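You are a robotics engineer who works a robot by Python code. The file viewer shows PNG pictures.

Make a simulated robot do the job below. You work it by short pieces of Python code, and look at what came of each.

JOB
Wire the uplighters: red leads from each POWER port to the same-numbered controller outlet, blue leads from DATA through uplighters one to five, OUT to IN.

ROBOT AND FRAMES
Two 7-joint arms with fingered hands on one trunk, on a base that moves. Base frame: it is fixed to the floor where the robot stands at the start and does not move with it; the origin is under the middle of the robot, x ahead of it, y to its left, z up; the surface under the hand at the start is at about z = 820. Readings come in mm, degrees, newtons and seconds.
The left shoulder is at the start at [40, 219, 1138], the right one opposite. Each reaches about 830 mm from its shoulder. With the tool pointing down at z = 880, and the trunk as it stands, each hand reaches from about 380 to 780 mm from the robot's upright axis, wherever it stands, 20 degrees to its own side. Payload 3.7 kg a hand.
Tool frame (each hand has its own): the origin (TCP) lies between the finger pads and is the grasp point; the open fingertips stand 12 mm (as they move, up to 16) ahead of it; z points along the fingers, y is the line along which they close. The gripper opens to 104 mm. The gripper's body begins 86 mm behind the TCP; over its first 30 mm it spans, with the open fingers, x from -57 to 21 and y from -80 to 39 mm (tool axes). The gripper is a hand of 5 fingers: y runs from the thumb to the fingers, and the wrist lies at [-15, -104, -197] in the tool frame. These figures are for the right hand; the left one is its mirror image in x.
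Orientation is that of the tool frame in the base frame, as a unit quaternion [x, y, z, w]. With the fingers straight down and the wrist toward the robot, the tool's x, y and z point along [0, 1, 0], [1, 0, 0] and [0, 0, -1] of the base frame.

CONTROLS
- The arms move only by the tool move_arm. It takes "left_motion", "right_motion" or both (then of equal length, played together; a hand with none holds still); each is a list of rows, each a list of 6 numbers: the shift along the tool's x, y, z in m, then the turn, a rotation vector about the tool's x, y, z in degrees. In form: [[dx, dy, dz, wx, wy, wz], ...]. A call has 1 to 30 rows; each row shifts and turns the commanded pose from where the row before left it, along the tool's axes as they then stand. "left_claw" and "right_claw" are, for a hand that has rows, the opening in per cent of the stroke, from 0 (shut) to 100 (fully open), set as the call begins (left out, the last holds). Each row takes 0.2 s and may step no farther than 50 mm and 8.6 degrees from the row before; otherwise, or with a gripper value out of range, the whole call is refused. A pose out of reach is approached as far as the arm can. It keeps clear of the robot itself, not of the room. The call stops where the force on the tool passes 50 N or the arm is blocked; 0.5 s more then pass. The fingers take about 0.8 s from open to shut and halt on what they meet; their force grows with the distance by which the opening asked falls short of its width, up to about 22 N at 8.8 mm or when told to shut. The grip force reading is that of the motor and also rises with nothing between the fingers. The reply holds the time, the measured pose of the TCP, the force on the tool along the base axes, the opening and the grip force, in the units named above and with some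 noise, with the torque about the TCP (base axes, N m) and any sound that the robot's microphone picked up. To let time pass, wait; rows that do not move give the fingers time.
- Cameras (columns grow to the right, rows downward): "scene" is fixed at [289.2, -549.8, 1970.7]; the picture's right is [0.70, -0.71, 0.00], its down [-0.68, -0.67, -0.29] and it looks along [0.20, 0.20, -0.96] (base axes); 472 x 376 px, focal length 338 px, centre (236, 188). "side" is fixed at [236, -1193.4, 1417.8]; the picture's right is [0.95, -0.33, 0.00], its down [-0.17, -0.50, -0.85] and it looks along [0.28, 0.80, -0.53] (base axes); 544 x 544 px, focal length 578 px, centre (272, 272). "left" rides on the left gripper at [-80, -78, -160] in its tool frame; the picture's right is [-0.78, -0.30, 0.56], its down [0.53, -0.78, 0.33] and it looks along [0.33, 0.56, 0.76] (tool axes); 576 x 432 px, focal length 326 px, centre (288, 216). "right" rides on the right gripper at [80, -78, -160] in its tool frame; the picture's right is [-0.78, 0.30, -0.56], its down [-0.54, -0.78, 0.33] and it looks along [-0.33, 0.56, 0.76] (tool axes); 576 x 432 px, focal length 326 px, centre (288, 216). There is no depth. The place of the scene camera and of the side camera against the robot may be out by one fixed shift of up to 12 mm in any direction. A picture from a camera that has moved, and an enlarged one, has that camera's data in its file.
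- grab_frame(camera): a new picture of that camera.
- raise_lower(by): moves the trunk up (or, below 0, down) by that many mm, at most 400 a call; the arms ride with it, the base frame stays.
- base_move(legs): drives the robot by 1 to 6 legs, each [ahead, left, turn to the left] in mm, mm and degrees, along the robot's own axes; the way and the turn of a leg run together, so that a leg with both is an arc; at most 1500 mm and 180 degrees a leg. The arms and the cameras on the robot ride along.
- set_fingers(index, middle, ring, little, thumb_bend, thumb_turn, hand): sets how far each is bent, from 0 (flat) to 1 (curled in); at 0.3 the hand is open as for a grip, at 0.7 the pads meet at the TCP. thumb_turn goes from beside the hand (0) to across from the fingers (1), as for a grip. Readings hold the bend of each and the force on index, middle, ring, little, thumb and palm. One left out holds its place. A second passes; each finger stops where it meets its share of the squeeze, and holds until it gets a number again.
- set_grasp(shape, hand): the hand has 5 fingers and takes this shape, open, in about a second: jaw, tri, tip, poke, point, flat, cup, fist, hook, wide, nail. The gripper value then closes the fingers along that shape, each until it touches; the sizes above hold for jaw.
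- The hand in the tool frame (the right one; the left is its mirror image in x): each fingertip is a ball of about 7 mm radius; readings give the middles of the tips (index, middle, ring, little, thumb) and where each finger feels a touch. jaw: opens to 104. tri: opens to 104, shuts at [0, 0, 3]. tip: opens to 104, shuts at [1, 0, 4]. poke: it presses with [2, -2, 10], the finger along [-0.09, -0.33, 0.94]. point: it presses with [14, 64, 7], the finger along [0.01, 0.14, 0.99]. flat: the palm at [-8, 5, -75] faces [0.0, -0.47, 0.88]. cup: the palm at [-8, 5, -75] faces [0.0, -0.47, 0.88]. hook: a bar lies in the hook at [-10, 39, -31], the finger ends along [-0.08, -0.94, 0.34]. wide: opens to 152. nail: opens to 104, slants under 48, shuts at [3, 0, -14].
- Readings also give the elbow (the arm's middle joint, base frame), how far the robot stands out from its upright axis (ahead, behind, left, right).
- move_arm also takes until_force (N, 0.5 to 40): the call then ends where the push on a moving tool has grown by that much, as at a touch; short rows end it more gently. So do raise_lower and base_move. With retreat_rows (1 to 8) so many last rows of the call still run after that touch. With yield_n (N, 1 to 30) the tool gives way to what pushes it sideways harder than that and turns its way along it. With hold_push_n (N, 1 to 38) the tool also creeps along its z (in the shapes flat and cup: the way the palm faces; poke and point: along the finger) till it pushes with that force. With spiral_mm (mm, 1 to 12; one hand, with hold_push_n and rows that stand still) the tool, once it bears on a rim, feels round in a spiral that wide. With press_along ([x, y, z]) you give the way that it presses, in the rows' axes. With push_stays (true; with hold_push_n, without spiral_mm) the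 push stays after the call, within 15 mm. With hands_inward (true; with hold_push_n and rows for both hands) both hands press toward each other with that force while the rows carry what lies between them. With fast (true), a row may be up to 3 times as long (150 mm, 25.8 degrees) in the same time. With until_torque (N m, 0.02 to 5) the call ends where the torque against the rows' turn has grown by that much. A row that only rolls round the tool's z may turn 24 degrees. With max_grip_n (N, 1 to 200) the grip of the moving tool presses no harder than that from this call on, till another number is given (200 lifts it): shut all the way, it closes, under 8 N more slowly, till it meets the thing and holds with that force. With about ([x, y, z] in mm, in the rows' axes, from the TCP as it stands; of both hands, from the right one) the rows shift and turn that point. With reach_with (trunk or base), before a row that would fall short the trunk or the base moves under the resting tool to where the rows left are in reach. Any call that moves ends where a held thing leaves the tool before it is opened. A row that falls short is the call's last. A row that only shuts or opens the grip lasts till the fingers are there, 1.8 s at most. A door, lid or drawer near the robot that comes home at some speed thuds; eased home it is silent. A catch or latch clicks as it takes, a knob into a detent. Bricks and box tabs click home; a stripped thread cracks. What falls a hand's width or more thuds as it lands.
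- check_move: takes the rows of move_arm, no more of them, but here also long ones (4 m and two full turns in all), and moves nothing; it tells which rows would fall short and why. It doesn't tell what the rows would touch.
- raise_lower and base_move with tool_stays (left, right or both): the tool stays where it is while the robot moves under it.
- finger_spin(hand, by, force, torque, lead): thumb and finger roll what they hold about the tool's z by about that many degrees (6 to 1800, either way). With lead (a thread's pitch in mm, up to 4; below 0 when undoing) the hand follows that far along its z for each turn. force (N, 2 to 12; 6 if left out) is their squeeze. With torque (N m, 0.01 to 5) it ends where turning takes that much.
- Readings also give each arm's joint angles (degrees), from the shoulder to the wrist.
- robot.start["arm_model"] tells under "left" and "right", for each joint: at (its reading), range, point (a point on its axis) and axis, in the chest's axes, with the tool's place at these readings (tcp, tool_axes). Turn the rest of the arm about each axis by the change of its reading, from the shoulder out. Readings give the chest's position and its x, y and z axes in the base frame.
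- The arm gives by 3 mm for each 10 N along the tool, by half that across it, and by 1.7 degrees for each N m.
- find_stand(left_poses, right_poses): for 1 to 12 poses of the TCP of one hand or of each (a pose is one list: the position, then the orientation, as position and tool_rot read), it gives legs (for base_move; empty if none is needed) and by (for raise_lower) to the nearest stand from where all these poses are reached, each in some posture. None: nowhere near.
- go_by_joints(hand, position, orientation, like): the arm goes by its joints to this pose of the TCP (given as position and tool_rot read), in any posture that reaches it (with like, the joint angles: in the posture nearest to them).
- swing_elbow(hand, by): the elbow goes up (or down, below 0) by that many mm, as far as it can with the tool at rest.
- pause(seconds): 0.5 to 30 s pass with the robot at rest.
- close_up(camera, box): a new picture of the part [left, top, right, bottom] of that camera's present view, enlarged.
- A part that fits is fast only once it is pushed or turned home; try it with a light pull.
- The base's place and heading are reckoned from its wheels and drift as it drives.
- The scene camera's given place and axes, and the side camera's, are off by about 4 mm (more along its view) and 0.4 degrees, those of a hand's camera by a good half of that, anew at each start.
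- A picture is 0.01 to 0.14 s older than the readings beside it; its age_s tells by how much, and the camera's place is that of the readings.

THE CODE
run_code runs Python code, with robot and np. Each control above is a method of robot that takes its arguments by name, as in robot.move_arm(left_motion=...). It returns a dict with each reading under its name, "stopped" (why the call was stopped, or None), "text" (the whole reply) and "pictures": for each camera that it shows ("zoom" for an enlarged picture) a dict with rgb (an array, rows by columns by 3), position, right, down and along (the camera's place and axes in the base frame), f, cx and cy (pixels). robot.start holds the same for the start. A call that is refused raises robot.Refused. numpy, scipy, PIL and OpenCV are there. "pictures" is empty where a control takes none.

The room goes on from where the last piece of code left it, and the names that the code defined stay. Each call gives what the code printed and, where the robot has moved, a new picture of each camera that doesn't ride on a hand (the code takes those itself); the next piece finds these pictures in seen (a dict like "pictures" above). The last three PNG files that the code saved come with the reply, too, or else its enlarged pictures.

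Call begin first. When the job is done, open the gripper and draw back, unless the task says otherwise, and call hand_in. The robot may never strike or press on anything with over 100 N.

Request:
begin()

```text
The code runs in /workdir/runs/start0.
time: 0.0
left_position: [553.5, 49.1, 1109.2]
left_tool_rot: [0.707, 0.707, 0.0, -0.001]
left_contact_force: [-0.5, 0.0, -0.5]
left_torque: [0.0, -0.02, -0.02]
left_gripper_width: 103.7
left_grip_force: 0.0
left_shape: jaw
left_bend: [0.3, 0.3, 0.3, 0.3, 0.3, 0.97]
left_finger forces: [0.0, 0.0, 0.0, 0.1, 0.0, 0.0]
left_fingertips: [[-5.7, 58.0, 3.4], [10.6, 59.2, 3.8], [28.1, 59.9, -0.2], [43.0, 57.1, -18.6], [0.4, -59.0, 1.6]]
left_joint angles: [102.5, 21.5, -75.5, 88.3, -112.9, 93.9, -117.0]
left_elbow: [332.1, 318.8, 1207.0]
right_position: [367.2, -360.7, 1055.0]
right_tool_rot: [0.707, 0.707, -0.001, -0.001]
right_contact_force: [0.5, -0.4, 0.1]
right_torque: [-0.02, 0.03, 0.02]
right_gripper_width: 103.3
right_grip_force: 0.0
right_shape: jaw
right_bend: [0.3, 0.3, 0.3, 0.3, 0.3, 0.97]
right_finger forces: [0.0, 0.0, 0.1, 0.0, 0.1, 0.1]
right_fingertips: [[6.4, 57.8, 2.1], [-10.6, 59.2, 3.3], [-28.8, 58.6, 0.0], [-42.9, 56.9, -19.2], [-1.1, -58.9, 2.1]]
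right_joint angles: [-3.6, 85.1, 33.6, 130.1, -97.4, 87.0, -142.7]
right_elbow: [56.4, -537.9, 1120.4]
trunk travel left (down, up): [-375.0, 96.0]
robot x, y, heading: [0.5, -2.2, 0.0]
stands out: [628.0, 360.0, 386.0, 607.0]
chest position: [2.2, -1.3, 1136.7]
chest axes: [[1.0, 0.0, -0.0015], [0.0, 1.0, 0.0015], [0.0015, -0.0015, 1.0]]
at 0 s; pictures: scene, side
```

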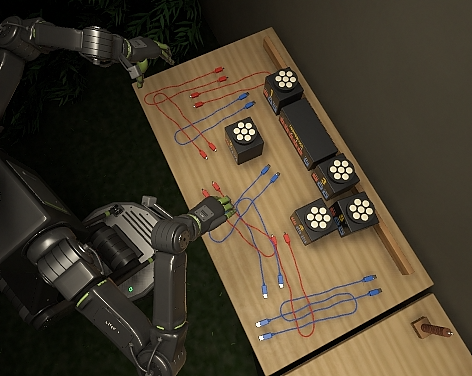

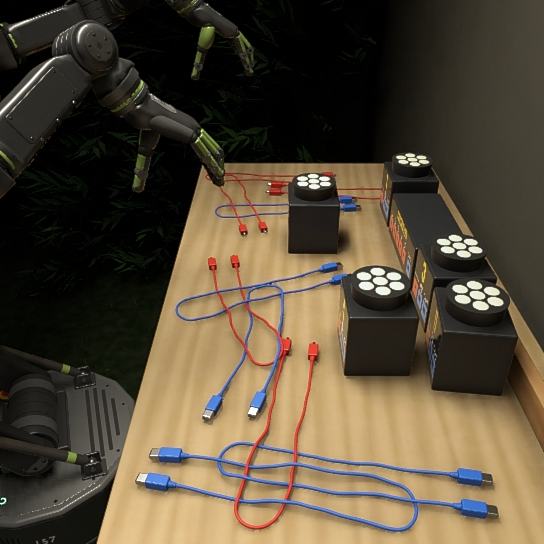

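```python
from PIL import Image
import cv2, time
def save(p,name,scale=1):
    im=Image.fromarray(np.asarray(p['rgb']).astype(np.uint8))
    if scale!=1: im=im.resize((int(im.width*scale),int(im.height*scale)),Image.LANCZOS)
    im.save(name)
print(robot.start.keys())
r=robot.close_up(camera='scene',box=[130,20,330,190]); z1=r['pictures']['zoom']; print({k:v for k,v in z1.items() if k!='rgb'}, z1['rgb'].shape)
save(z1,'a.png')
r=robot.close_up(camera='scene',box=[190,150,440,370]); z2=r['pictures']['zoom']; save(z2,'b.png')
l=robot.grab_frame(camera='left')['pictures']['left']; rr=robot.grab_frame(camera='right')['pictures']['right']
Image.fromarray(np.hstack([l['rgb'],rr['rgb']])).save('c.png')
print(robot.start['arm_model'])
```

```text
dict_keys(['stopped', 'text', 'time', 'left_position', 'left_tool_rot', 'left_contact_force', 'left_torque', 'left_gripper_width', 'left_grip_force', 'left_shape', 'left_bend', 'left_finger forces', 'left_fingertips', 'left_joint angles', 'left_elbow', 'right_position', 'right_tool_rot', 'right_contact_force', 'right_torque', 'right_gripper_width', 'right_grip_force', 'right_shape', 'right_bend', 'right_finger forces', 'right_fingertips', 'right_joint angles', 'right_elbow', 'trunk travel left (down, up)', 'robot x, y, heading', 'stands out', 'chest position', 'chest axes', 'pictures', 'arm_model'])
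{'position': array([ 289.2, -549.8, 1970.7]), 'right': array([ 0.7038, -0.7104,  0.    ]), 'down': array([-0.6806, -0.6744, -0.2863]), 'along': array([ 0.2034,  0.2015, -0.9581]), 'f': 746.8, 'cx': 249.3, 'cy': 371.6, 'age_s': 0.059} (376, 472, 3)
{'left': {'at': [102.51, 21.54, -75.46, 88.26, -112.89, 93.94, -116.98], 'range': [[-66.0, 170.0], [-23.0, 147.0], [-147.0, 147.0], [2.0, 144.0], [-164.0, 164.0], [-115.0, 115.0], [-172.0, 172.0]], 'point': [[38.3, 152.4, 0.4], [38.3, 220.9, 0.3], [124.7, 255.9, 19.6], [332.1, 319.5, 71.0], [380.0, 244.1, 105.7], [443.6, 67.3, 171.4], [476.8, 67.2, 127.5]], 'axis': [[0.0, -1.0, 0.0015], [-0.2181, 0.0015, 0.9759], [-0.9078, -0.3675, -0.2023], [0.3011, -0.2349, -0.9242], [-0.3195, 0.8883, -0.3299], [0.7106, 0.4549, 0.5368], [-0.6034, 0.0017, 0.7974]], 'slides': [False, False, False, False, False, False, False], 'tcp': [548.4, 51.8, -25.6], 'tool_axes': [[-0.0001, 1.0, -0.0022], [1.0, 0.0001, 0.002], [0.002, -0.0022, -1.0]]}, 'right': {'at': [-3.59, 85.08, 33.63, 130.1, -97.44, 87.01, -142.74], 'range': [[-66.0, 170.0], [-23.0, 147.0], [-147.0, 147.0], [2.0, 144.0], [-164.0, 164.0], [-115.0, 115.0], [-172.0, 172.0]], 'point': [[38.3, -148.9, 0.9], [38.3, -217.4, 1.0], [37.8, -312.2, -7.0], [53.9, -534.4, -15.7], [127.3, -493.5, 30.4], [259.7, -372.8, 117.3], [292.9, -372.9, 73.4]], 'axis': [[0.0, -1.0, 0.0015], [-0.9981, 0.0001, 0.0612], [-0.0052, -0.9964, -0.084], [-0.502, -0.0701, 0.862], [0.6649, 0.6061, 0.4365], [-0.4833, 0.7947, -0.3672], [0.6034, -0.0015, -0.7974]], 'slides': [False, False, False, False, False, False, False], 'tcp': [364.5, -358.2, -79.8], 'tool_axes': [[-0.0007, 1.0, -0.0024], [1.0, 0.0007, 0.002], [0.002, -0.0024, -1.0]]}}
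at 0 s; pictures: a.png, b.png, c.png
```

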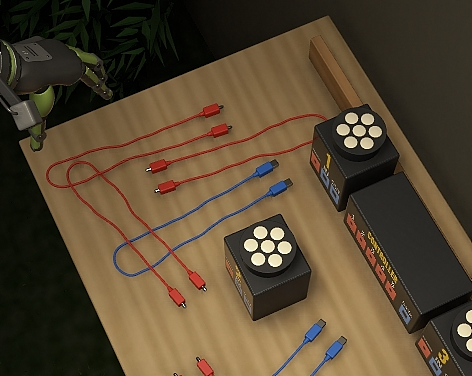

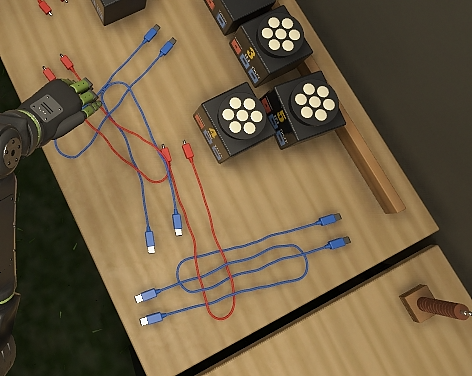

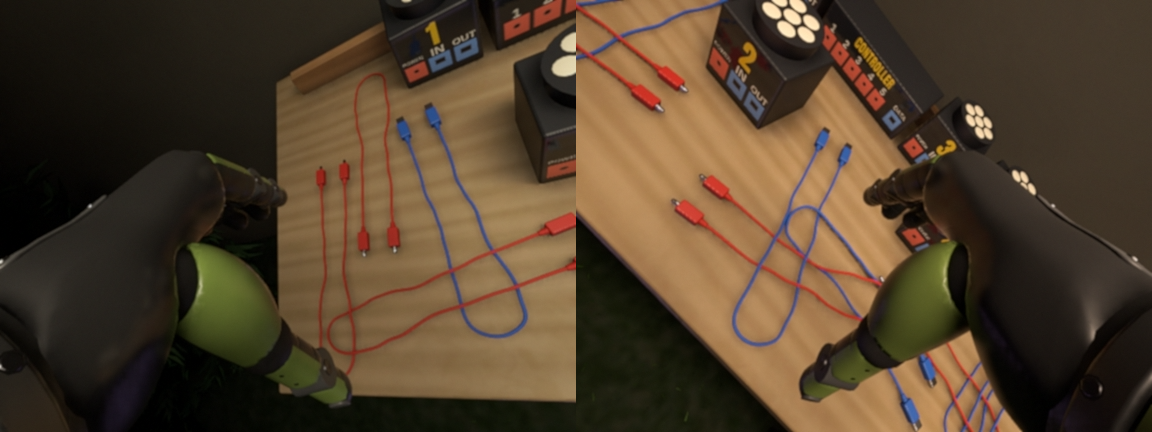

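```python
def zoom(cam,box):
    return robot.close_up(camera=cam,box=[int(b) for b in box])['pictures']['zoom']
a=zoom('left',[370,0,576,150]); b=zoom('left',[300,90,470,270]); c=zoom('right',[120,0,400,200]); d=zoom('right',[70,160,190,250])
e=zoom('side',[120,380,280,530]); f=zoom('side',[400,420,544,544])
Image.fromarray(np.hstack([a['rgb'],b['rgb']])).save('a.png')
Image.fromarray(np.hstack([c['rgb'],d['rgb']])).save('b.png')
Image.fromarray(np.hstack([e['rgb'],f['rgb']])).save('c.png')
```

```text
at 0 s; pictures: a.png, b.png, c.png
```

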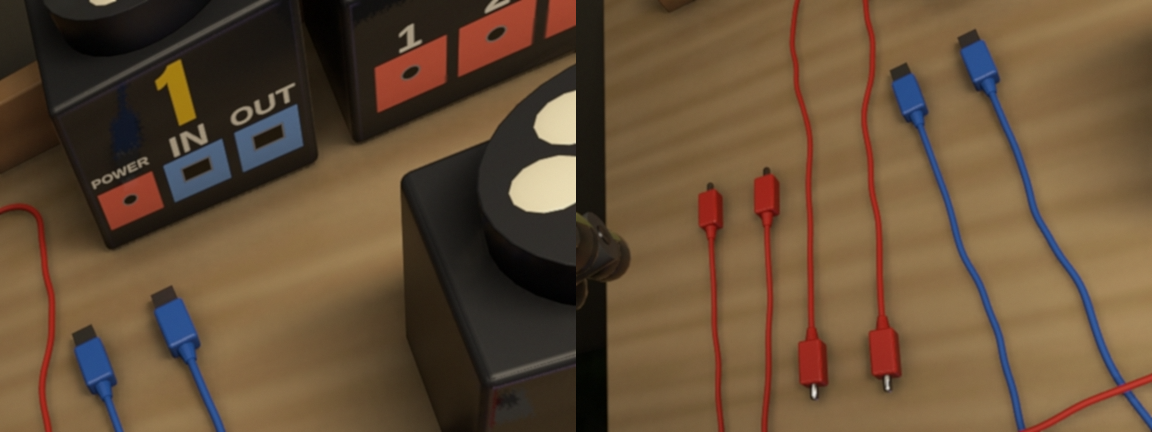

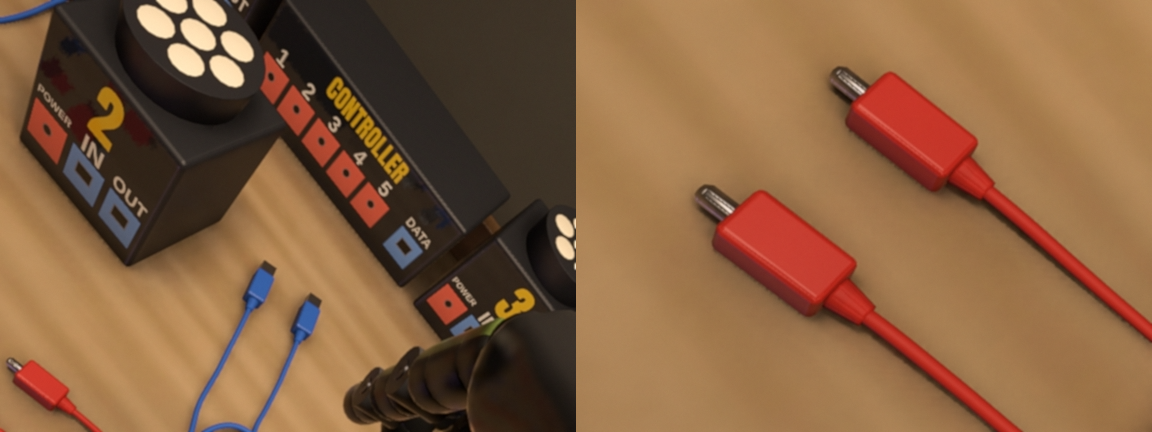

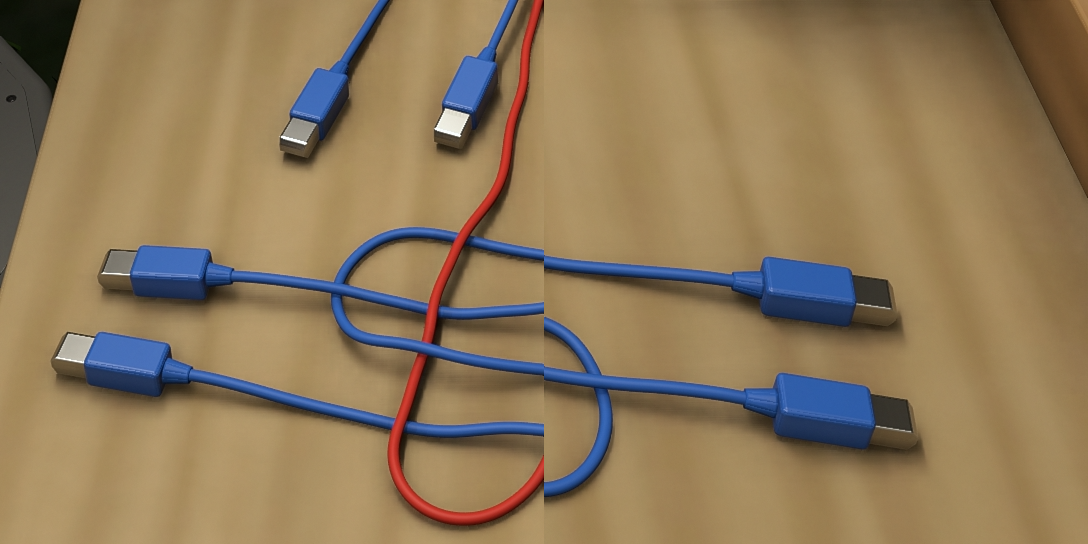

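```python
from scipy.spatial.transform import Rotation as Rot
def proj(p,X):
    X=np.asarray(X,float); d=X-np.asarray(p['position'])
    z=d@np.asarray(p['along']); 
    return np.stack([p['cx']+p['f']*(d@np.asarray(p['right']))/z, p['cy']+p['f']*(d@np.asarray(p['down']))/z],-1)
def ray(p,u,v):
    d=np.asarray(p['along'])+np.asarray(p['right'])*(u-p['cx'])/p['f']+np.asarray(p['down'])*(v-p['cy'])/p['f']
    return np.asarray(p['position'],float), d/np.linalg.norm(d)
def onz(p,u,v,z):
    o,d=ray(p,u,v); return o+d*(z-o[2])/d[2]
def tri(obs):
    A=np.zeros((3,3));b=np.zeros(3)
    for p,u,v in obs:
        o,d=ray(p,u,v); M=np.eye(3)-np.outer(d,d); A+=M; b+=M@o
    X=np.linalg.solve(A,b)
    return X,[float(np.linalg.norm(np.cross(X-ray(p,u,v)[0],ray(p,u,v)[1]))) for p,u,v in obs]
def ortho(pics,x0,x1,y0,y1,z,s=1.0,grid=50):
    # image: right = -y, up = +x
    W=int((y1-y0)*s);H=int((x1-x0)*s)
    Y=y1-(np.arange(W)+.5)/s; X=x1-(np.arange(H)+.5)/s
    P=np.stack(np.broadcast_arrays(X[:,None],Y[None,:],z),-1)
    out=np.zeros((H,W,3),np.uint8)
    for p in pics:
        uv=(proj(p,P)-0.5).astype(np.float32); h,w=p['rgb'].shape[:2]
        m=(uv[...,0]>=0)&(uv[...,0]<w-1)&(uv[...,1]>=0)&(uv[...,1]<h-1)&((P-p['position'])@np.asarray(p['along'])>0)
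        im=cv2.remap(np.ascontiguousarray(p['rgb']),uv[...,0],uv[...,1],cv2.INTER_CUBIC)
        out[m]=im[m]
    if grid:
        for x in np.arange(np.ceil(x0/grid)*grid,x1,grid):
            r=int((x1-x)*s); out[r,::4]=(255,255,255); cv2.putText(out,str(int(x)),(2,r-2),0,0.4,(255,255,0),1)
        for y in np.arange(np.ceil(y0/grid)*grid,y1,grid):
            c=min(W-1,int((y1-y)*s)); out[::4,c]=(255,255,255); cv2.putText(out,str(int(y)),(c+2,12),0,0.4,(0,255,255),1)
    return out
def scene_tiles():
    T=[]
    for (u,v) in [(125,20),(220,20),(140,95),(235,95),(180,170),(275,170),(300,130),(215,230),(320,220),(235,290),(330,290)]:
        T.append(zoom('scene',[u,v,u+108,v+86]))
    return T
T0=scene_tiles()
full=robot.grab_frame(camera='scene')['pictures']['scene']
Image.fromarray(ortho([full]+T0,300,950,-1000,200,822,1.25)).save('a.png')
```

```text
Traceback (most recent call last):
  File "code3", line 42, in <module>
    Image.fromarray(ortho([full]+T0,300,950,-1000,200,822,1.25)).save('a.png')
                    ~~~~~^^^^^^^^^^^^^^^^^^^^^^^^^^^^^^^^^^^^^^
  File "code3", line 31, in ortho
    r=int((x1-x)*s); out[r,::4]=(255,255,255); cv2.putText(out,str(int(x)),(2,r-2),0,0.4,(255,255,0),1)
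                     ~~~^^^^^^^
IndexError: index 812 is out of bounds for axis 0 with size 812
at 0 s; pictures: 020_zoom.png, 021_zoom.png, 022_zoom.png
```

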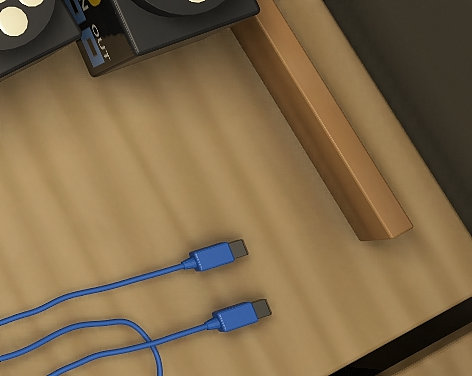

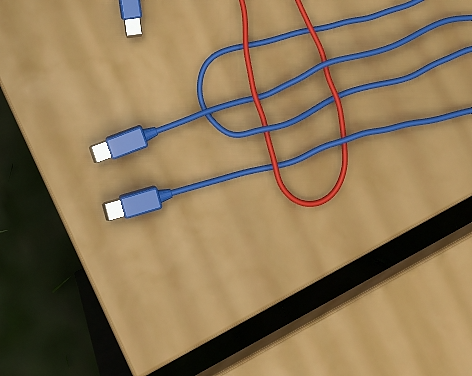

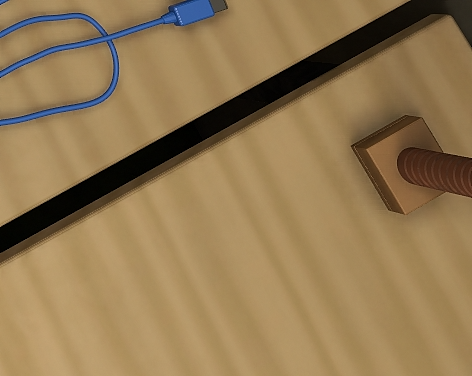

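```python
def ortho(pics,x0,x1,y0,y1,z,s=1.0,grid=50):
    W=int((y1-y0)*s);H=int((x1-x0)*s)
    Y=y1-(np.arange(W)+.5)/s; X=x1-(np.arange(H)+.5)/s
    P=np.stack(np.broadcast_arrays(X[:,None],Y[None,:],z),-1).astype(float)
    out=np.zeros((H,W,3),np.uint8)
    for p in pics:
        uv=(proj(p,P)-0.5).astype(np.float32); h,w=p['rgb'].shape[:2]
        m=(uv[...,0]>=0)&(uv[...,0]<w-1)&(uv[...,1]>=0)&(uv[...,1]<h-1)&((P-p['position'])@np.asarray(p['along'])>0)
        im=cv2.remap(np.ascontiguousarray(p['rgb']),uv[...,0],uv[...,1],cv2.INTER_CUBIC)
        out[m]=im[m]
    if grid:
        for x in np.arange(np.ceil(x0/grid)*grid,x1,grid):
            r=min(H-1,int((x1-x)*s)); out[r,::5]=(255,255,255); cv2.putText(out,str(int(x)),(2,r-2),0,0.4,(255,255,0),1)
        for y in np.arange(np.ceil(y0/grid)*grid,y1,grid):
            c=min(W-1,int((y1-y)*s)); out[::5,c]=(255,255,255); cv2.putText(out,str(int(y)),(c+2,12),0,0.4,(0,255,255),1)
    return out
Image.fromarray(ortho([full]+T0,150,1000,-1200,200,822,1.1)).save('a.png')
```

```text
at 0 s; pictures: a.png
```

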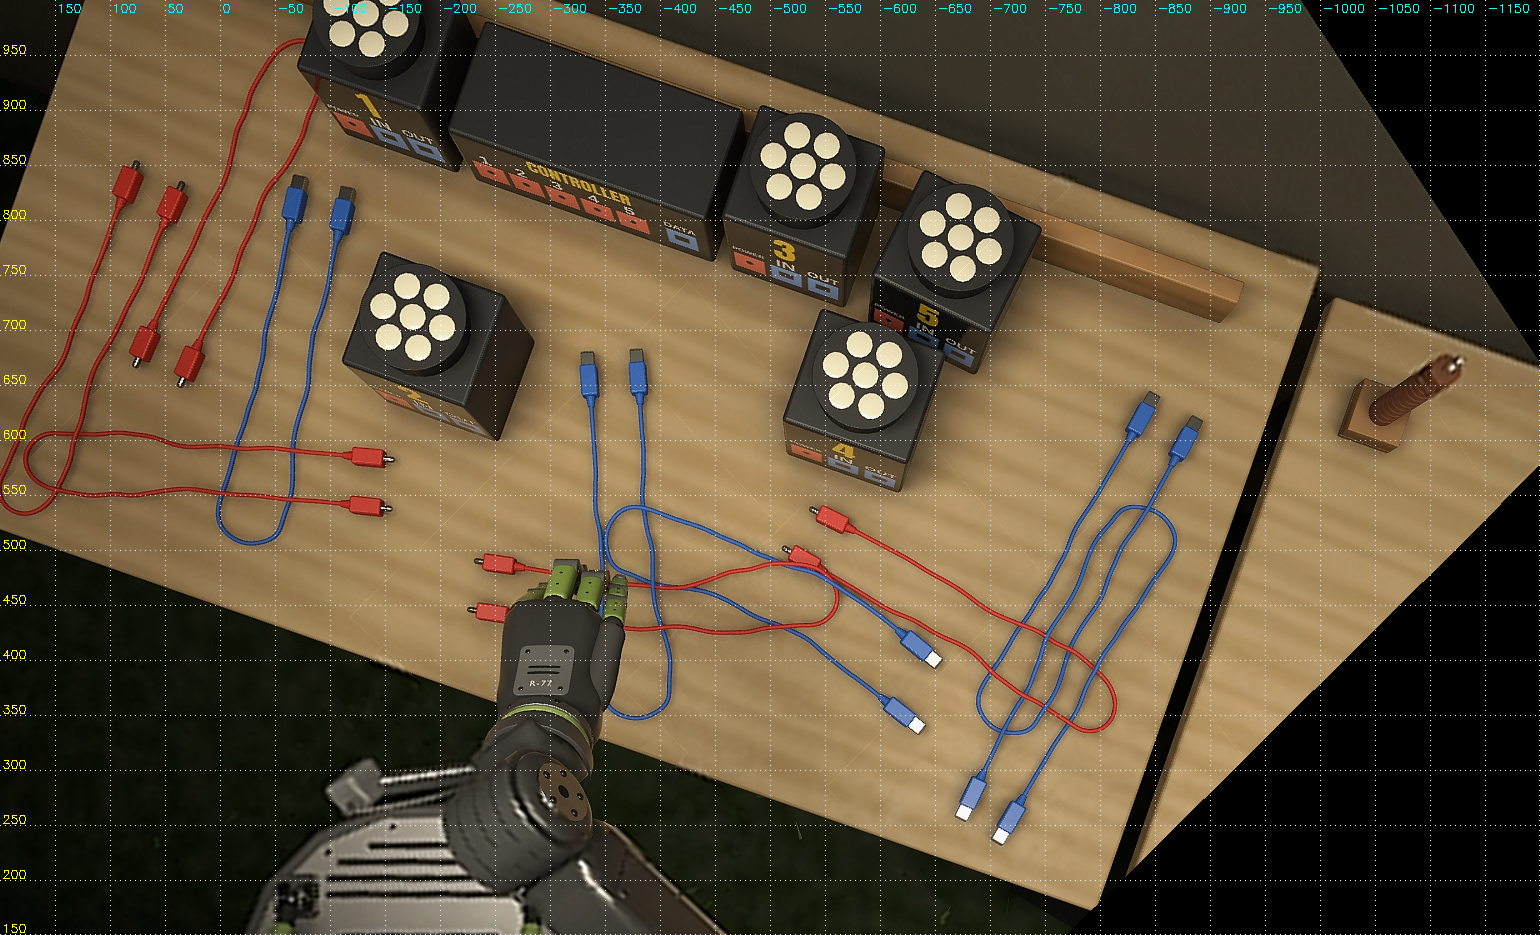

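```python
PHI=np.radians(-19.1)
RT=np.array([[np.cos(PHI),-np.sin(PHI),0],[np.sin(PHI),np.cos(PHI),0],[0,0,1]])  # table->base
def toT(p):
    q=dict(p)
    for k in ['position','right','down','along']: q[k]=RT.T@np.asarray(p[k],float)
    return q
a=zoom('side',[325,220,535,430]); b=zoom('side',[270,140,460,330])
Image.fromarray(np.hstack([a['rgb'],b['rgb']])).save('b.png')
SA,SB=toT(a),toT(b)
c=zoom('scene',[285,150,395,245]); save(c,'c.png',2); SC=toT(c)
Image.fromarray(ortho([toT(p) for p in [full]+T0],400,1050,-750,450,822,1.25)).save('a.png')
```

```text
at 0 s; pictures: b.png, c.png, a.png
```

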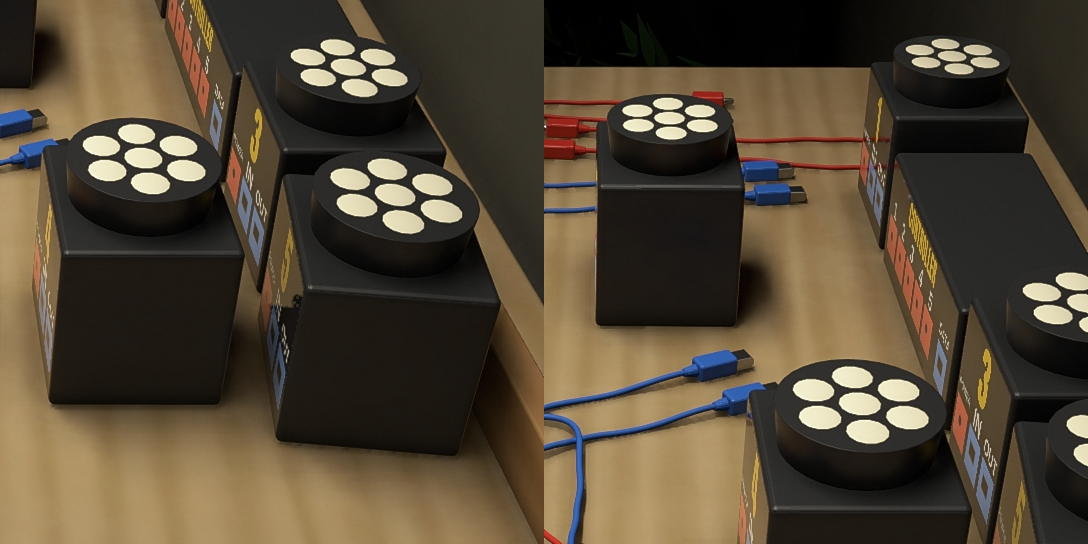

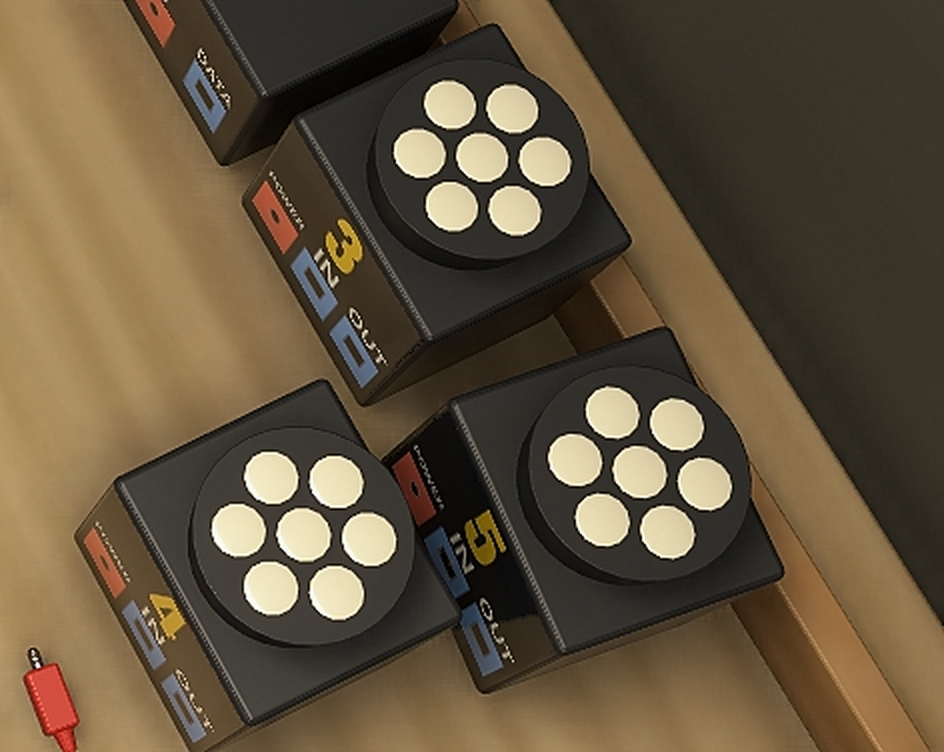

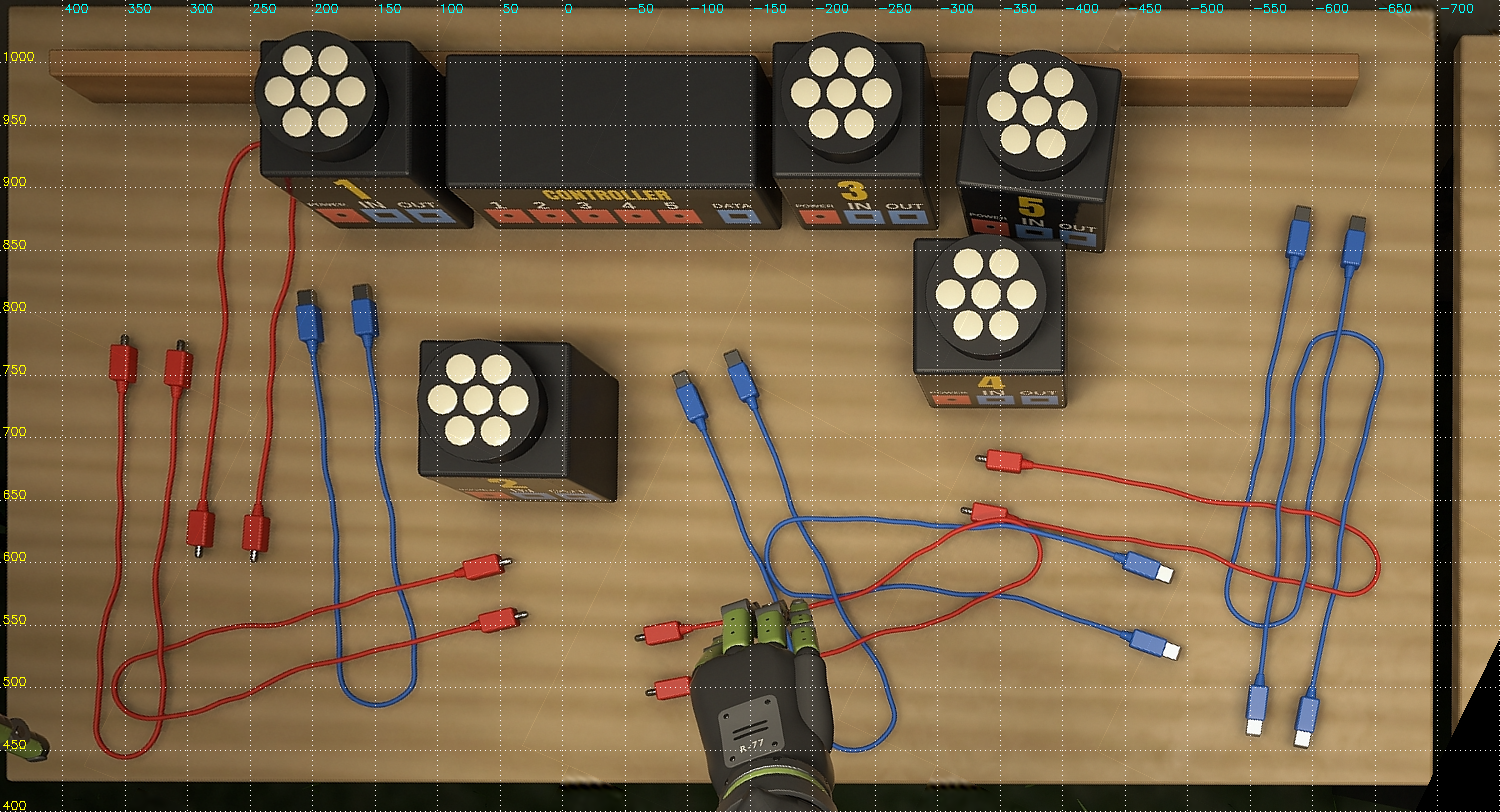

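```python
np.set_printoptions(precision=1,suppress=True,linewidth=160)
S={'last':robot.start}
def upd(r):
    S['last']=r; return r
def pose(h,r=None):
    r=r or S['last']
    return RT.T@np.array(r[h+'_position'],float), RT.T@Rot.from_quat(r[h+'_tool_rot']).as_matrix()
def show(h,r=None):
    r=r or S['last']; p,R=pose(h,r)
    print(h,'t',r['time'],'p',p,'F',RT.T@np.array(r[h+'_contact_force']),'w',r[h+'_gripper_width'],'g',r[h+'_grip_force'],'ff',r[h+'_finger forces'],'stop',r['stopped'])
ims=[]
for sh in ['tip','tri','nail']:
    r=upd(robot.set_grasp(shape=sh,hand='right'))
    print(sh,'open',r['right_fingertips'],r['right_bend'])
    for c in [40,20]:
        r=upd(robot.move_arm(right_motion=[[0]*6],right_claw=c))
        print(sh,c,r['right_gripper_width'],r['right_fingertips'],r['right_bend'])
    ims.append(np.hstack([zoom('side',[90,60,270,240])['rgb'][:432], robot.grab_frame(camera='right')['pictures']['right']['rgb']]))
print(r['text'])
Image.fromarray(np.vstack(ims)).save('a.png')
```

```text
tip open [[0.0, 58.2, 2.9], [-9.4, -3.9, -42.0], [-24.6, -8.3, -51.0], [-36.0, -8.4, -56.6], [-1.1, -58.9, 2.1]] [0.31, 0.9, 0.92, 0.92, 0.3, 0.97]
tip 40 39.2 [[-0.4, 28.0, 4.2], [-9.0, -3.7, -47.1], [-25.0, -6.7, -55.4], [-36.8, -8.6, -61.9], [-0.2, -29.3, 3.3]] [0.53, 0.93, 0.95, 0.96, 0.55, 1.0]
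tip 20 16.9 [[0.7, 16.8, 3.6], [-9.7, -5.1, -47.6], [-25.0, -6.6, -56.0], [-35.7, -8.2, -62.7], [0.1, -16.7, 3.5]] [0.62, 0.94, 0.96, 0.97, 0.63, 1.0]
tri open [[8.8, 54.6, 3.7], [-9.1, 55.0, 4.6], [-25.2, -7.0, -55.0], [-36.2, -7.8, -61.9], [-0.3, -59.0, 2.8]] [0.32, 0.33, 0.95, 0.96, 0.34, 0.98]
tri 40 41.2 [[8.9, 28.3, 3.9], [-9.1, 28.7, 3.9], [-25.2, -7.0, -55.0], [-36.2, -7.8, -61.9], [-0.6, -27.3, 3.0]] [0.54, 0.54, 0.95, 0.96, 0.53, 1.0]
tri 20 19.7 [[9.1, 17.0, 3.3], [-8.7, 17.5, 3.5], [-25.2, -7.0, -55.0], [-36.2, -7.8, -61.9], [0.1, -17.4, 3.0]] [0.62, 0.62, 0.95, 0.96, 0.62, 1.0]
nail open [[1.1, 55.2, 2.6], [-9.6, -3.7, -46.0], [-25.2, -7.0, -55.0], [-36.2, -7.8, -61.9], [0.2, -57.6, 2.0]] [0.32, 0.92, 0.95, 0.96, 0.33, 0.97]
nail 40 45.4 [[0.8, 28.3, -14.0], [-9.2, -3.6, -46.7], [-25.2, -7.0, -55.0], [-36.2, -7.8, -61.9], [0.7, -31.2, -12.8]] [0.63, 0.93, 0.95, 0.96, 0.39, 1.0]
nail 20 21.0 [[2.8, 17.0, -14.5], [-9.2, -3.6, -46.7], [-25.4, -7.4, -56.7], [-36.2, -7.8, -61.9], [1.7, -18.4, -15.2]] [0.72, 0.93, 0.95, 0.96, 0.5, 1.0]
time: 12.0
left_position: [553.2, 49.4, 1109.2]
left_tool_rot: [0.707, 0.707, 0.0, -0.001]
left_contact_force: [-0.8, -0.1, -0.4]
left_mean force: [0.02, -0.08, 0.2]
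left_torque: [-0.02, -0.02, -0.01]
left_gripper_width: 103.7
left_grip_force: 0.1
left_shape: jaw
left_bend: [0.3, 0.3, 0.3, 0.3, 0.3, 0.97]
left_finger forces: [0.1, 0.0, 0.0, 0.1, 0.0, 0.0]
left_fingertips: [[-5.7, 58.0, 3.4], [10.6, 59.2, 3.8], [28.1, 59.9, -0.2], [43.0, 57.1, -18.6], [0.4, -59.0, 1.6]]
left_joint angles: [102.5, 21.6, -75.5, 88.3, -112.8, 94.0, -117.0]
left_elbow: [332.1, 318.8, 1207.0]
right_position: [366.4, -360.1, 1056.9]
right_tool_rot: [0.707, 0.707, 0.0, -0.001]
right_contact_force: [0.0, 0.2, 0.2]
right_mean force: [0.0, 0.11, 0.09]
right_torque: [-0.04, 0.01, 0.01]
right_gripper_width: 21.0
right_grip_force: 0.1
right_shape: nail
right_bend: [0.72, 0.93, 0.95, 0.96, 0.5, 1.0]
right_finger forces: [0.1, 0.1, 0.1, 0.0, 0.1, 0.0]
right_fingertips: [[2.8, 17.0, -14.5], [-9.2, -3.6, -46.7], [-25.4, -7.4, -56.7], [-36.2, -7.8, -61.9], [1.7, -18.4, -15.2]]
right_joint angles: [-3.4, 85.3, 33.7, 130.2, -97.1, 87.1, -142.5]
right_elbow: [55.0, -536.6, 1121.0]
right joints allow a turn about the tool's z of: [340.0, -20.0]
trunk travel left (down, up): [-375.0, 96.0]
robot x, y, heading: [0.5, -2.2, 0.0]
stands out: [628.0, 360.0, 386.0, 607.0]
chest position: [2.2, -1.3, 1136.7]
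chest axes: [[1.0, 0.0, -0.0015], [0.0, 1.0, 0.0015], [0.0015, -0.0015, 1.0]]
at 12 s; pictures: scene, side, a.png
```

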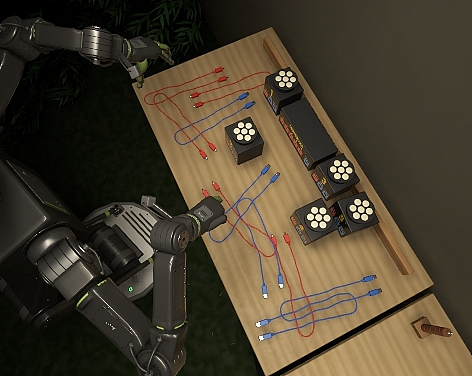

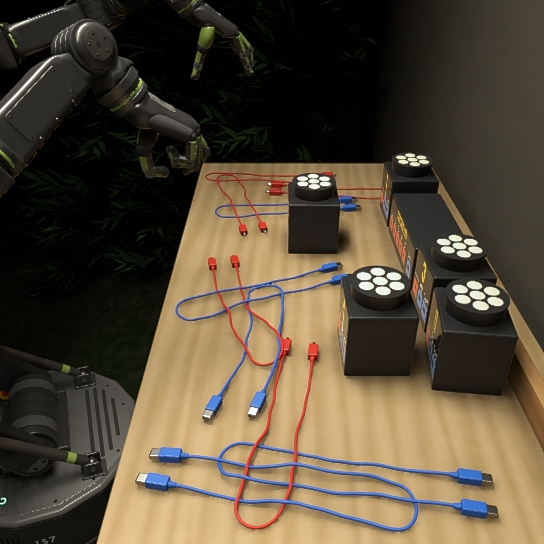

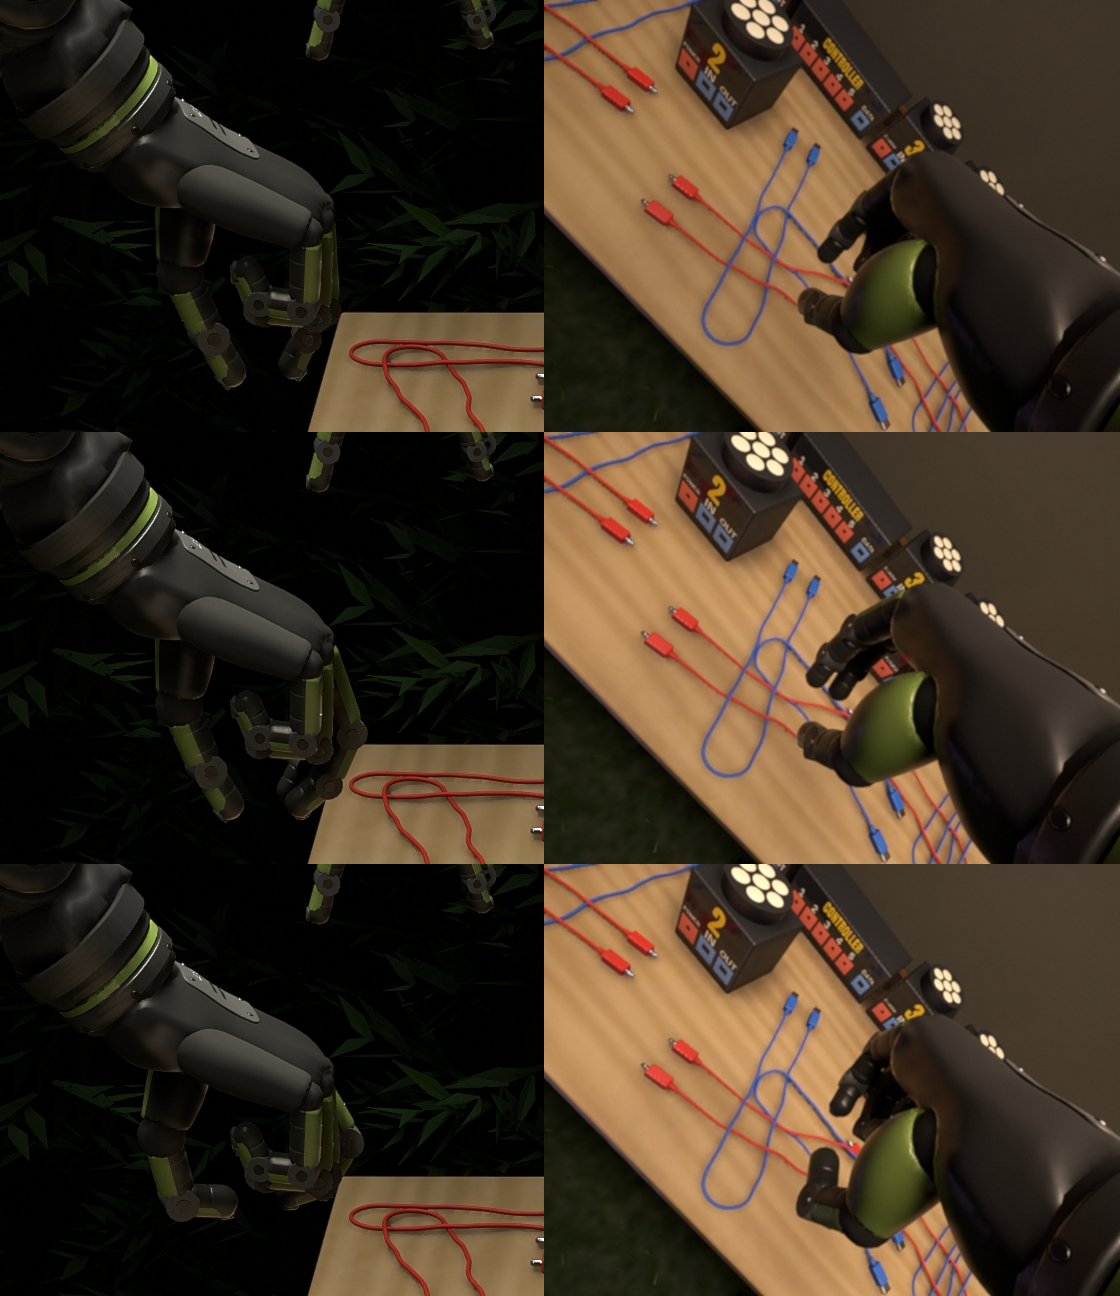

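```python
from scipy.optimize import least_squares
AM=robot.start['arm_model']
def fk(h,q,full=False):
    m=AM[h]; R=np.eye(3); t=np.zeros(3); pts=[]
    for i in range(7):
        a=np.array(m['axis'][i]); a=a/np.linalg.norm(a); p=np.array(m['point'][i])
        pts.append(R@p+t)
        Ri=Rot.from_rotvec(a*np.radians(q[i]-m['at'][i])).as_matrix()
        t=R@(p-Ri@p)+t; R=R@Ri
    P=R@np.array(m['tcp'])+t; Rr=R@np.array(m['tool_axes']).T
    return (P,Rr,np.array(pts)) if full else (P,Rr)
def ik(h,P,R,q0=None,n=12,seed=0):
    m=AM[h]; rg=np.array(m['range']); mid=rg.mean(1); half=(rg[:,1]-rg[:,0])/2
    rs=np.random.RandomState(seed); out=[]
    for k in range(n):
        q=np.array(q0,float) if (k==0 and q0 is not None) else mid+half*rs.uniform(-.7,.7,7)
        def f(q):
            p,r=fk(h,q); return np.r_[p-P,Rot.from_matrix(r@R.T).as_rotvec()*300,1.5*((q-mid)/half)**3]
        s=least_squares(f,np.clip(q,rg[:,0]+1,rg[:,1]-1),bounds=(rg[:,0],rg[:,1]),max_nfev=60)
        if np.linalg.norm(s.fun[:6])<1.5:
            if not any(np.abs(s.x-o[1]).max()<15 for o in out):
                out.append((float(np.min(half-np.abs(s.x-mid))),s.x,fk(h,s.x,True)[2][3]))
    return sorted(out,key=lambda o:-o[0])
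def Rz(a): return Rot.from_euler('z',a,degrees=True).as_matrix()
def Ry(a): return Rot.from_euler('y',a,degrees=True).as_matrix()
def Rx(a): return Rot.from_euler('x',a,degrees=True).as_matrix()
R0={'right':np.array([[1,0,0],[0,-1,0],[0,0,-1.]]).T,'left':np.array([[-1,0,0],[0,1,0],[0,0,-1.]]).T}
def Rg(h,yaw,tilt,roll=0):  # hand holding a plug that points along yaw
    return Rz(yaw)@Rx(roll)@Ry(-tilt)@R0[h]
t0=time.time()
for tilt in [25]:
  for d,l in [(650,-100),(650,-300),(550,-200),(550,-400),(450,-300)]:
    o=ik('right',np.array([d,l,848-1137.]),Rg('right',0,tilt),n=6)
    print(tilt,d,l,[(round(a),b.round(),c.round()) for a,b,c in o[:2]])
print(time.time()-t0)
a=zoom('side',[0,300,240,540]); b=zoom('scene',[50,170,230,320]); SA=toT(a); SB=toT(b)
Image.fromarray(a['rgb']).save('a.png'); save(b,'b.png',2)
```

```text
25 650 -100 [(13, array([  66.,   -2.,  -65.,   49.,   13., -102.,  137.]), array([ 332., -189., -117.])), (5, array([ 53., -18., -15.,  49., 138.,  96., -65.]), array([ 288., -113., -165.]))]
25 650 -300 [(34, array([  88.,   28., -112.,   68., -126.,   81.,  -31.]), array([ 326., -351.,  -13.])), (22, array([ 45.,   4., -11.,  68., -29., -93.,  99.]), array([ 277., -237., -208.]))]
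25 550 -200 [(10, array([ 28., -13., -10.,  93., 131., 102., -88.]), array([ 203., -146., -261.])), (9, array([  29.,   -9.,  -14.,   93.,  -45., -106.,   95.]), array([ 208., -165., -263.]))]
25 550 -400 [(27, array([  87.,   55., -108.,   96., -137.,   84.,  -29.]), array([ 236., -466.,  -16.])), (23, array([ 29.,   4.,  11.,  96., -33., -92.,  75.]), array([ 207., -241., -267.]))]
25 450 -300 [(14, array([  12.,   -9.,    1.,  121.,  134.,  101., -105.]), array([ 126., -171., -301.])), (12, array([  12.,   -6.,   -1.,  121.,  -44., -103.,   77.]), array([ 126., -185., -303.]))]
2.535907030105591
at 12 s; pictures: a.png, b.png
```

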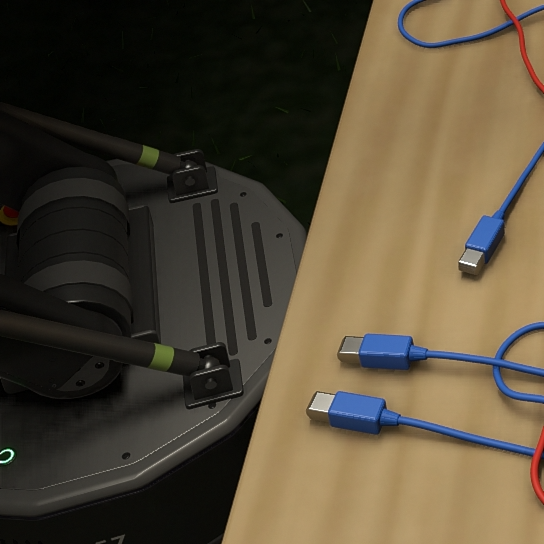

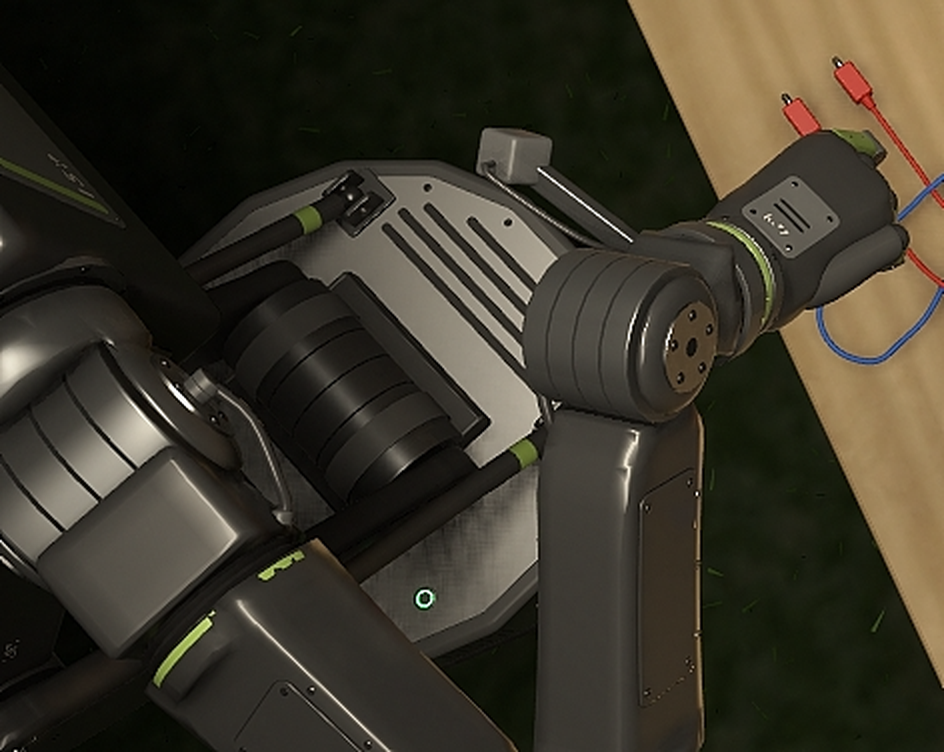

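```python
def base():
    x,y,hd=S['last']['robot x, y, heading']; p=RT.T@np.array([x,y,0]); return np.array([p[0],p[1],hd-np.degrees(PHI)])
def chest():
    r=S['last']; return RT.T@np.array(r['chest position']), RT.T@np.array(r['chest axes']).T
def rows_to(p0,Ra,p1,Rb,step=30,astep=7,nmin=1):
    rv=Rot.from_matrix(Ra.T@Rb).as_rotvec()
    n=int(max(nmin,np.ceil(np.linalg.norm(p1-p0)/step),np.ceil(np.degrees(np.linalg.norm(rv))/astep)))
    rows=[];R=Ra.copy(); dR=Rot.from_rotvec(rv/n).as_matrix()
    for i in range(n):
        rows.append(list(map(float,R.T@(p1-p0)/n/1000))+list(map(float,np.degrees(rv/n)))); R=R@dR
    return rows
def mv(h,rows,claw=None,**kw):
    a={h+'_motion':rows}
    if claw is not None: a[h+'_claw']=float(claw)
    return upd(robot.move_arm(**a,**kw))
def chk(h,rows):
    return robot.check_move(**{h+'_motion':rows})
def goto(h,p=None,R=None,step=30,astep=7,claw=None,nmin=1,**kw):
    p0,Ra=pose(h); p=p0 if p is None else np.array(p,float); R=Ra if R is None else R
    rows=rows_to(p0,Ra,p,R,step,astep,nmin)
    for i in range(0,len(rows),30):
        r=mv(h,rows[i:i+30],claw,**kw); claw=None
        if r['stopped']: print('STOP',r['stopped']); break
    p1,R1=pose(h); e=np.linalg.norm(p1-p); ea=np.degrees(Rot.from_matrix(R1.T@R).magnitude())
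    if (e>3 or ea>2) and not r['stopped']: print('goto short',h,p1-p,round(ea,1), [l for l in r['text'].split('\n') if 'short' in l or 'reach' in l])
    return r
def frame(c): return toT(robot.grab_frame(camera=c)['pictures'][c])
def zoomT(c,box): return toT(zoom(c,box))
def bmove(d,l,hd=0,**kw):
    b=base(); v=Rz(-b[2])@np.array([d-b[0],l-b[1],0]); t=hd-b[2]
    legs=[[float(v[0]),float(v[1]),0]] if np.hypot(v[0],v[1])>2 else []
    if abs(t)>0.4: legs.append([0,0,float(t)])
    if not legs: return S['last']
    r=upd(robot.base_move(legs=legs,**kw)); print('base',base(),r['stopped']); return r
r=bmove(0,0,0)
show('left');show('right')
```

```text
base [-3.1  3.4 -0.9] None
left t 13.9 p [ 552.    42.  1109.8] F [ 0.3 -0.1  0. ] w 103.7 g 0.0 ff [0.1, 0.0, 0.0, 0.1, 0.0, 0.0] stop None
right t 13.9 p [ 360.4 -363.4 1055.7] F [-0.4 -0.3  0.3] w 20.9 g 0.1 ff [0.0, 0.0, 0.0, 0.0, 0.0, 0.0] stop None
at 14 s; pictures: scene, side
```

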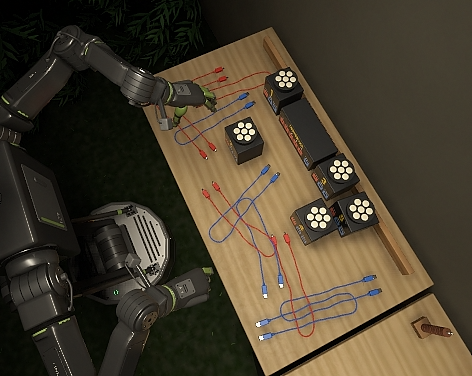

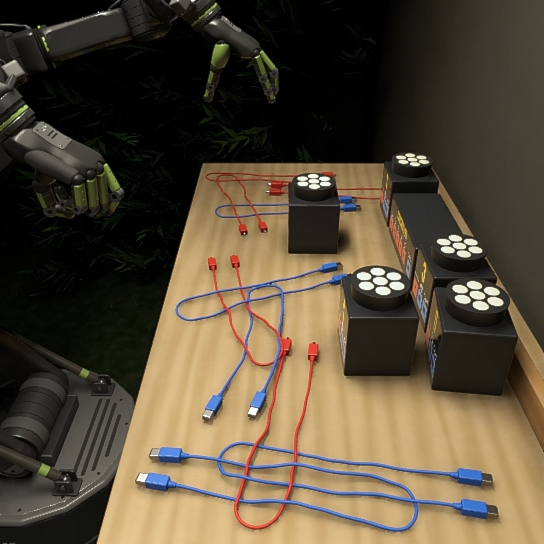

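```python
def scene_map(x0=400,x1=1050,y0=-750,y1=450,s=1.25,z=824,tile=108):
    f=frame('scene'); 
    c=proj(f,np.array([[x,y,z] for x in np.linspace(x0,x1,30) for y in np.linspace(y0,y1,40)]))
    th=int(tile*376/472); pics=[f]
    for u in range(int(max(0,c[:,0].min())),int(min(472,c[:,0].max())),tile-6):
        for v in range(int(max(0,c[:,1].min())),int(min(376,c[:,1].max())),th-6):
            if ((c[:,0]>=u)&(c[:,0]<u+tile)&(c[:,1]>=v)&(c[:,1]<v+th)).any():
                uu=min(u,472-tile); vv=min(v,376-th); pics.append(zoomT('scene',[uu,vv,uu+tile,vv+th]))
    S['smap']=pics
    return ortho(pics,x0,x1,y0,y1,z,s)
M0=scene_map(); SM0=S['smap']; Image.fromarray(M0).save('a.png')
bmove(-200,0,0)
r=upd(robot.set_grasp(shape='tip',hand='right')); mv('right',[[0]*6],30)
p,R=pose('right')
Rl=Rz(25)@Ry(-35)@R
print(chk('right',rows_to(p,R,np.array([280,-300,800.]),Rl))['text'])
goto('right',[280,-300,800],Rl); show('right')
f=frame('right'); Image.fromarray(np.clip(255*(f['rgb']/255.)**0.5,0,255).astype(np.uint8)).save('b.png'); print(f['position'],f['along'])
```

```text
base [-201.6    1.4   -0.1] None
every row is in reach
right fingertips at the last pose, as now bent (base frame): [[183.0, -372.0, 808.0], [138.0, -387.0, 837.0], [133.0, -404.0, 842.0], [129.0, -415.0, 847.0], [151.0, -375.0, 787.0]]
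goto short right [ 1.   2.2 -2.1] 0.2 []
right t 21.4 p [ 281.  -297.8  797.9] F [0.7 0.9 0.3] w 30.3 g 0.1 ff [0.0, 0.0, 0.0, 0.0, 0.0, 0.0] stop None
[ 105.2 -291.4  886.4] [ 0.9  0.1 -0.3]
at 21 s; pictures: scene, side, a.png, b.png
```

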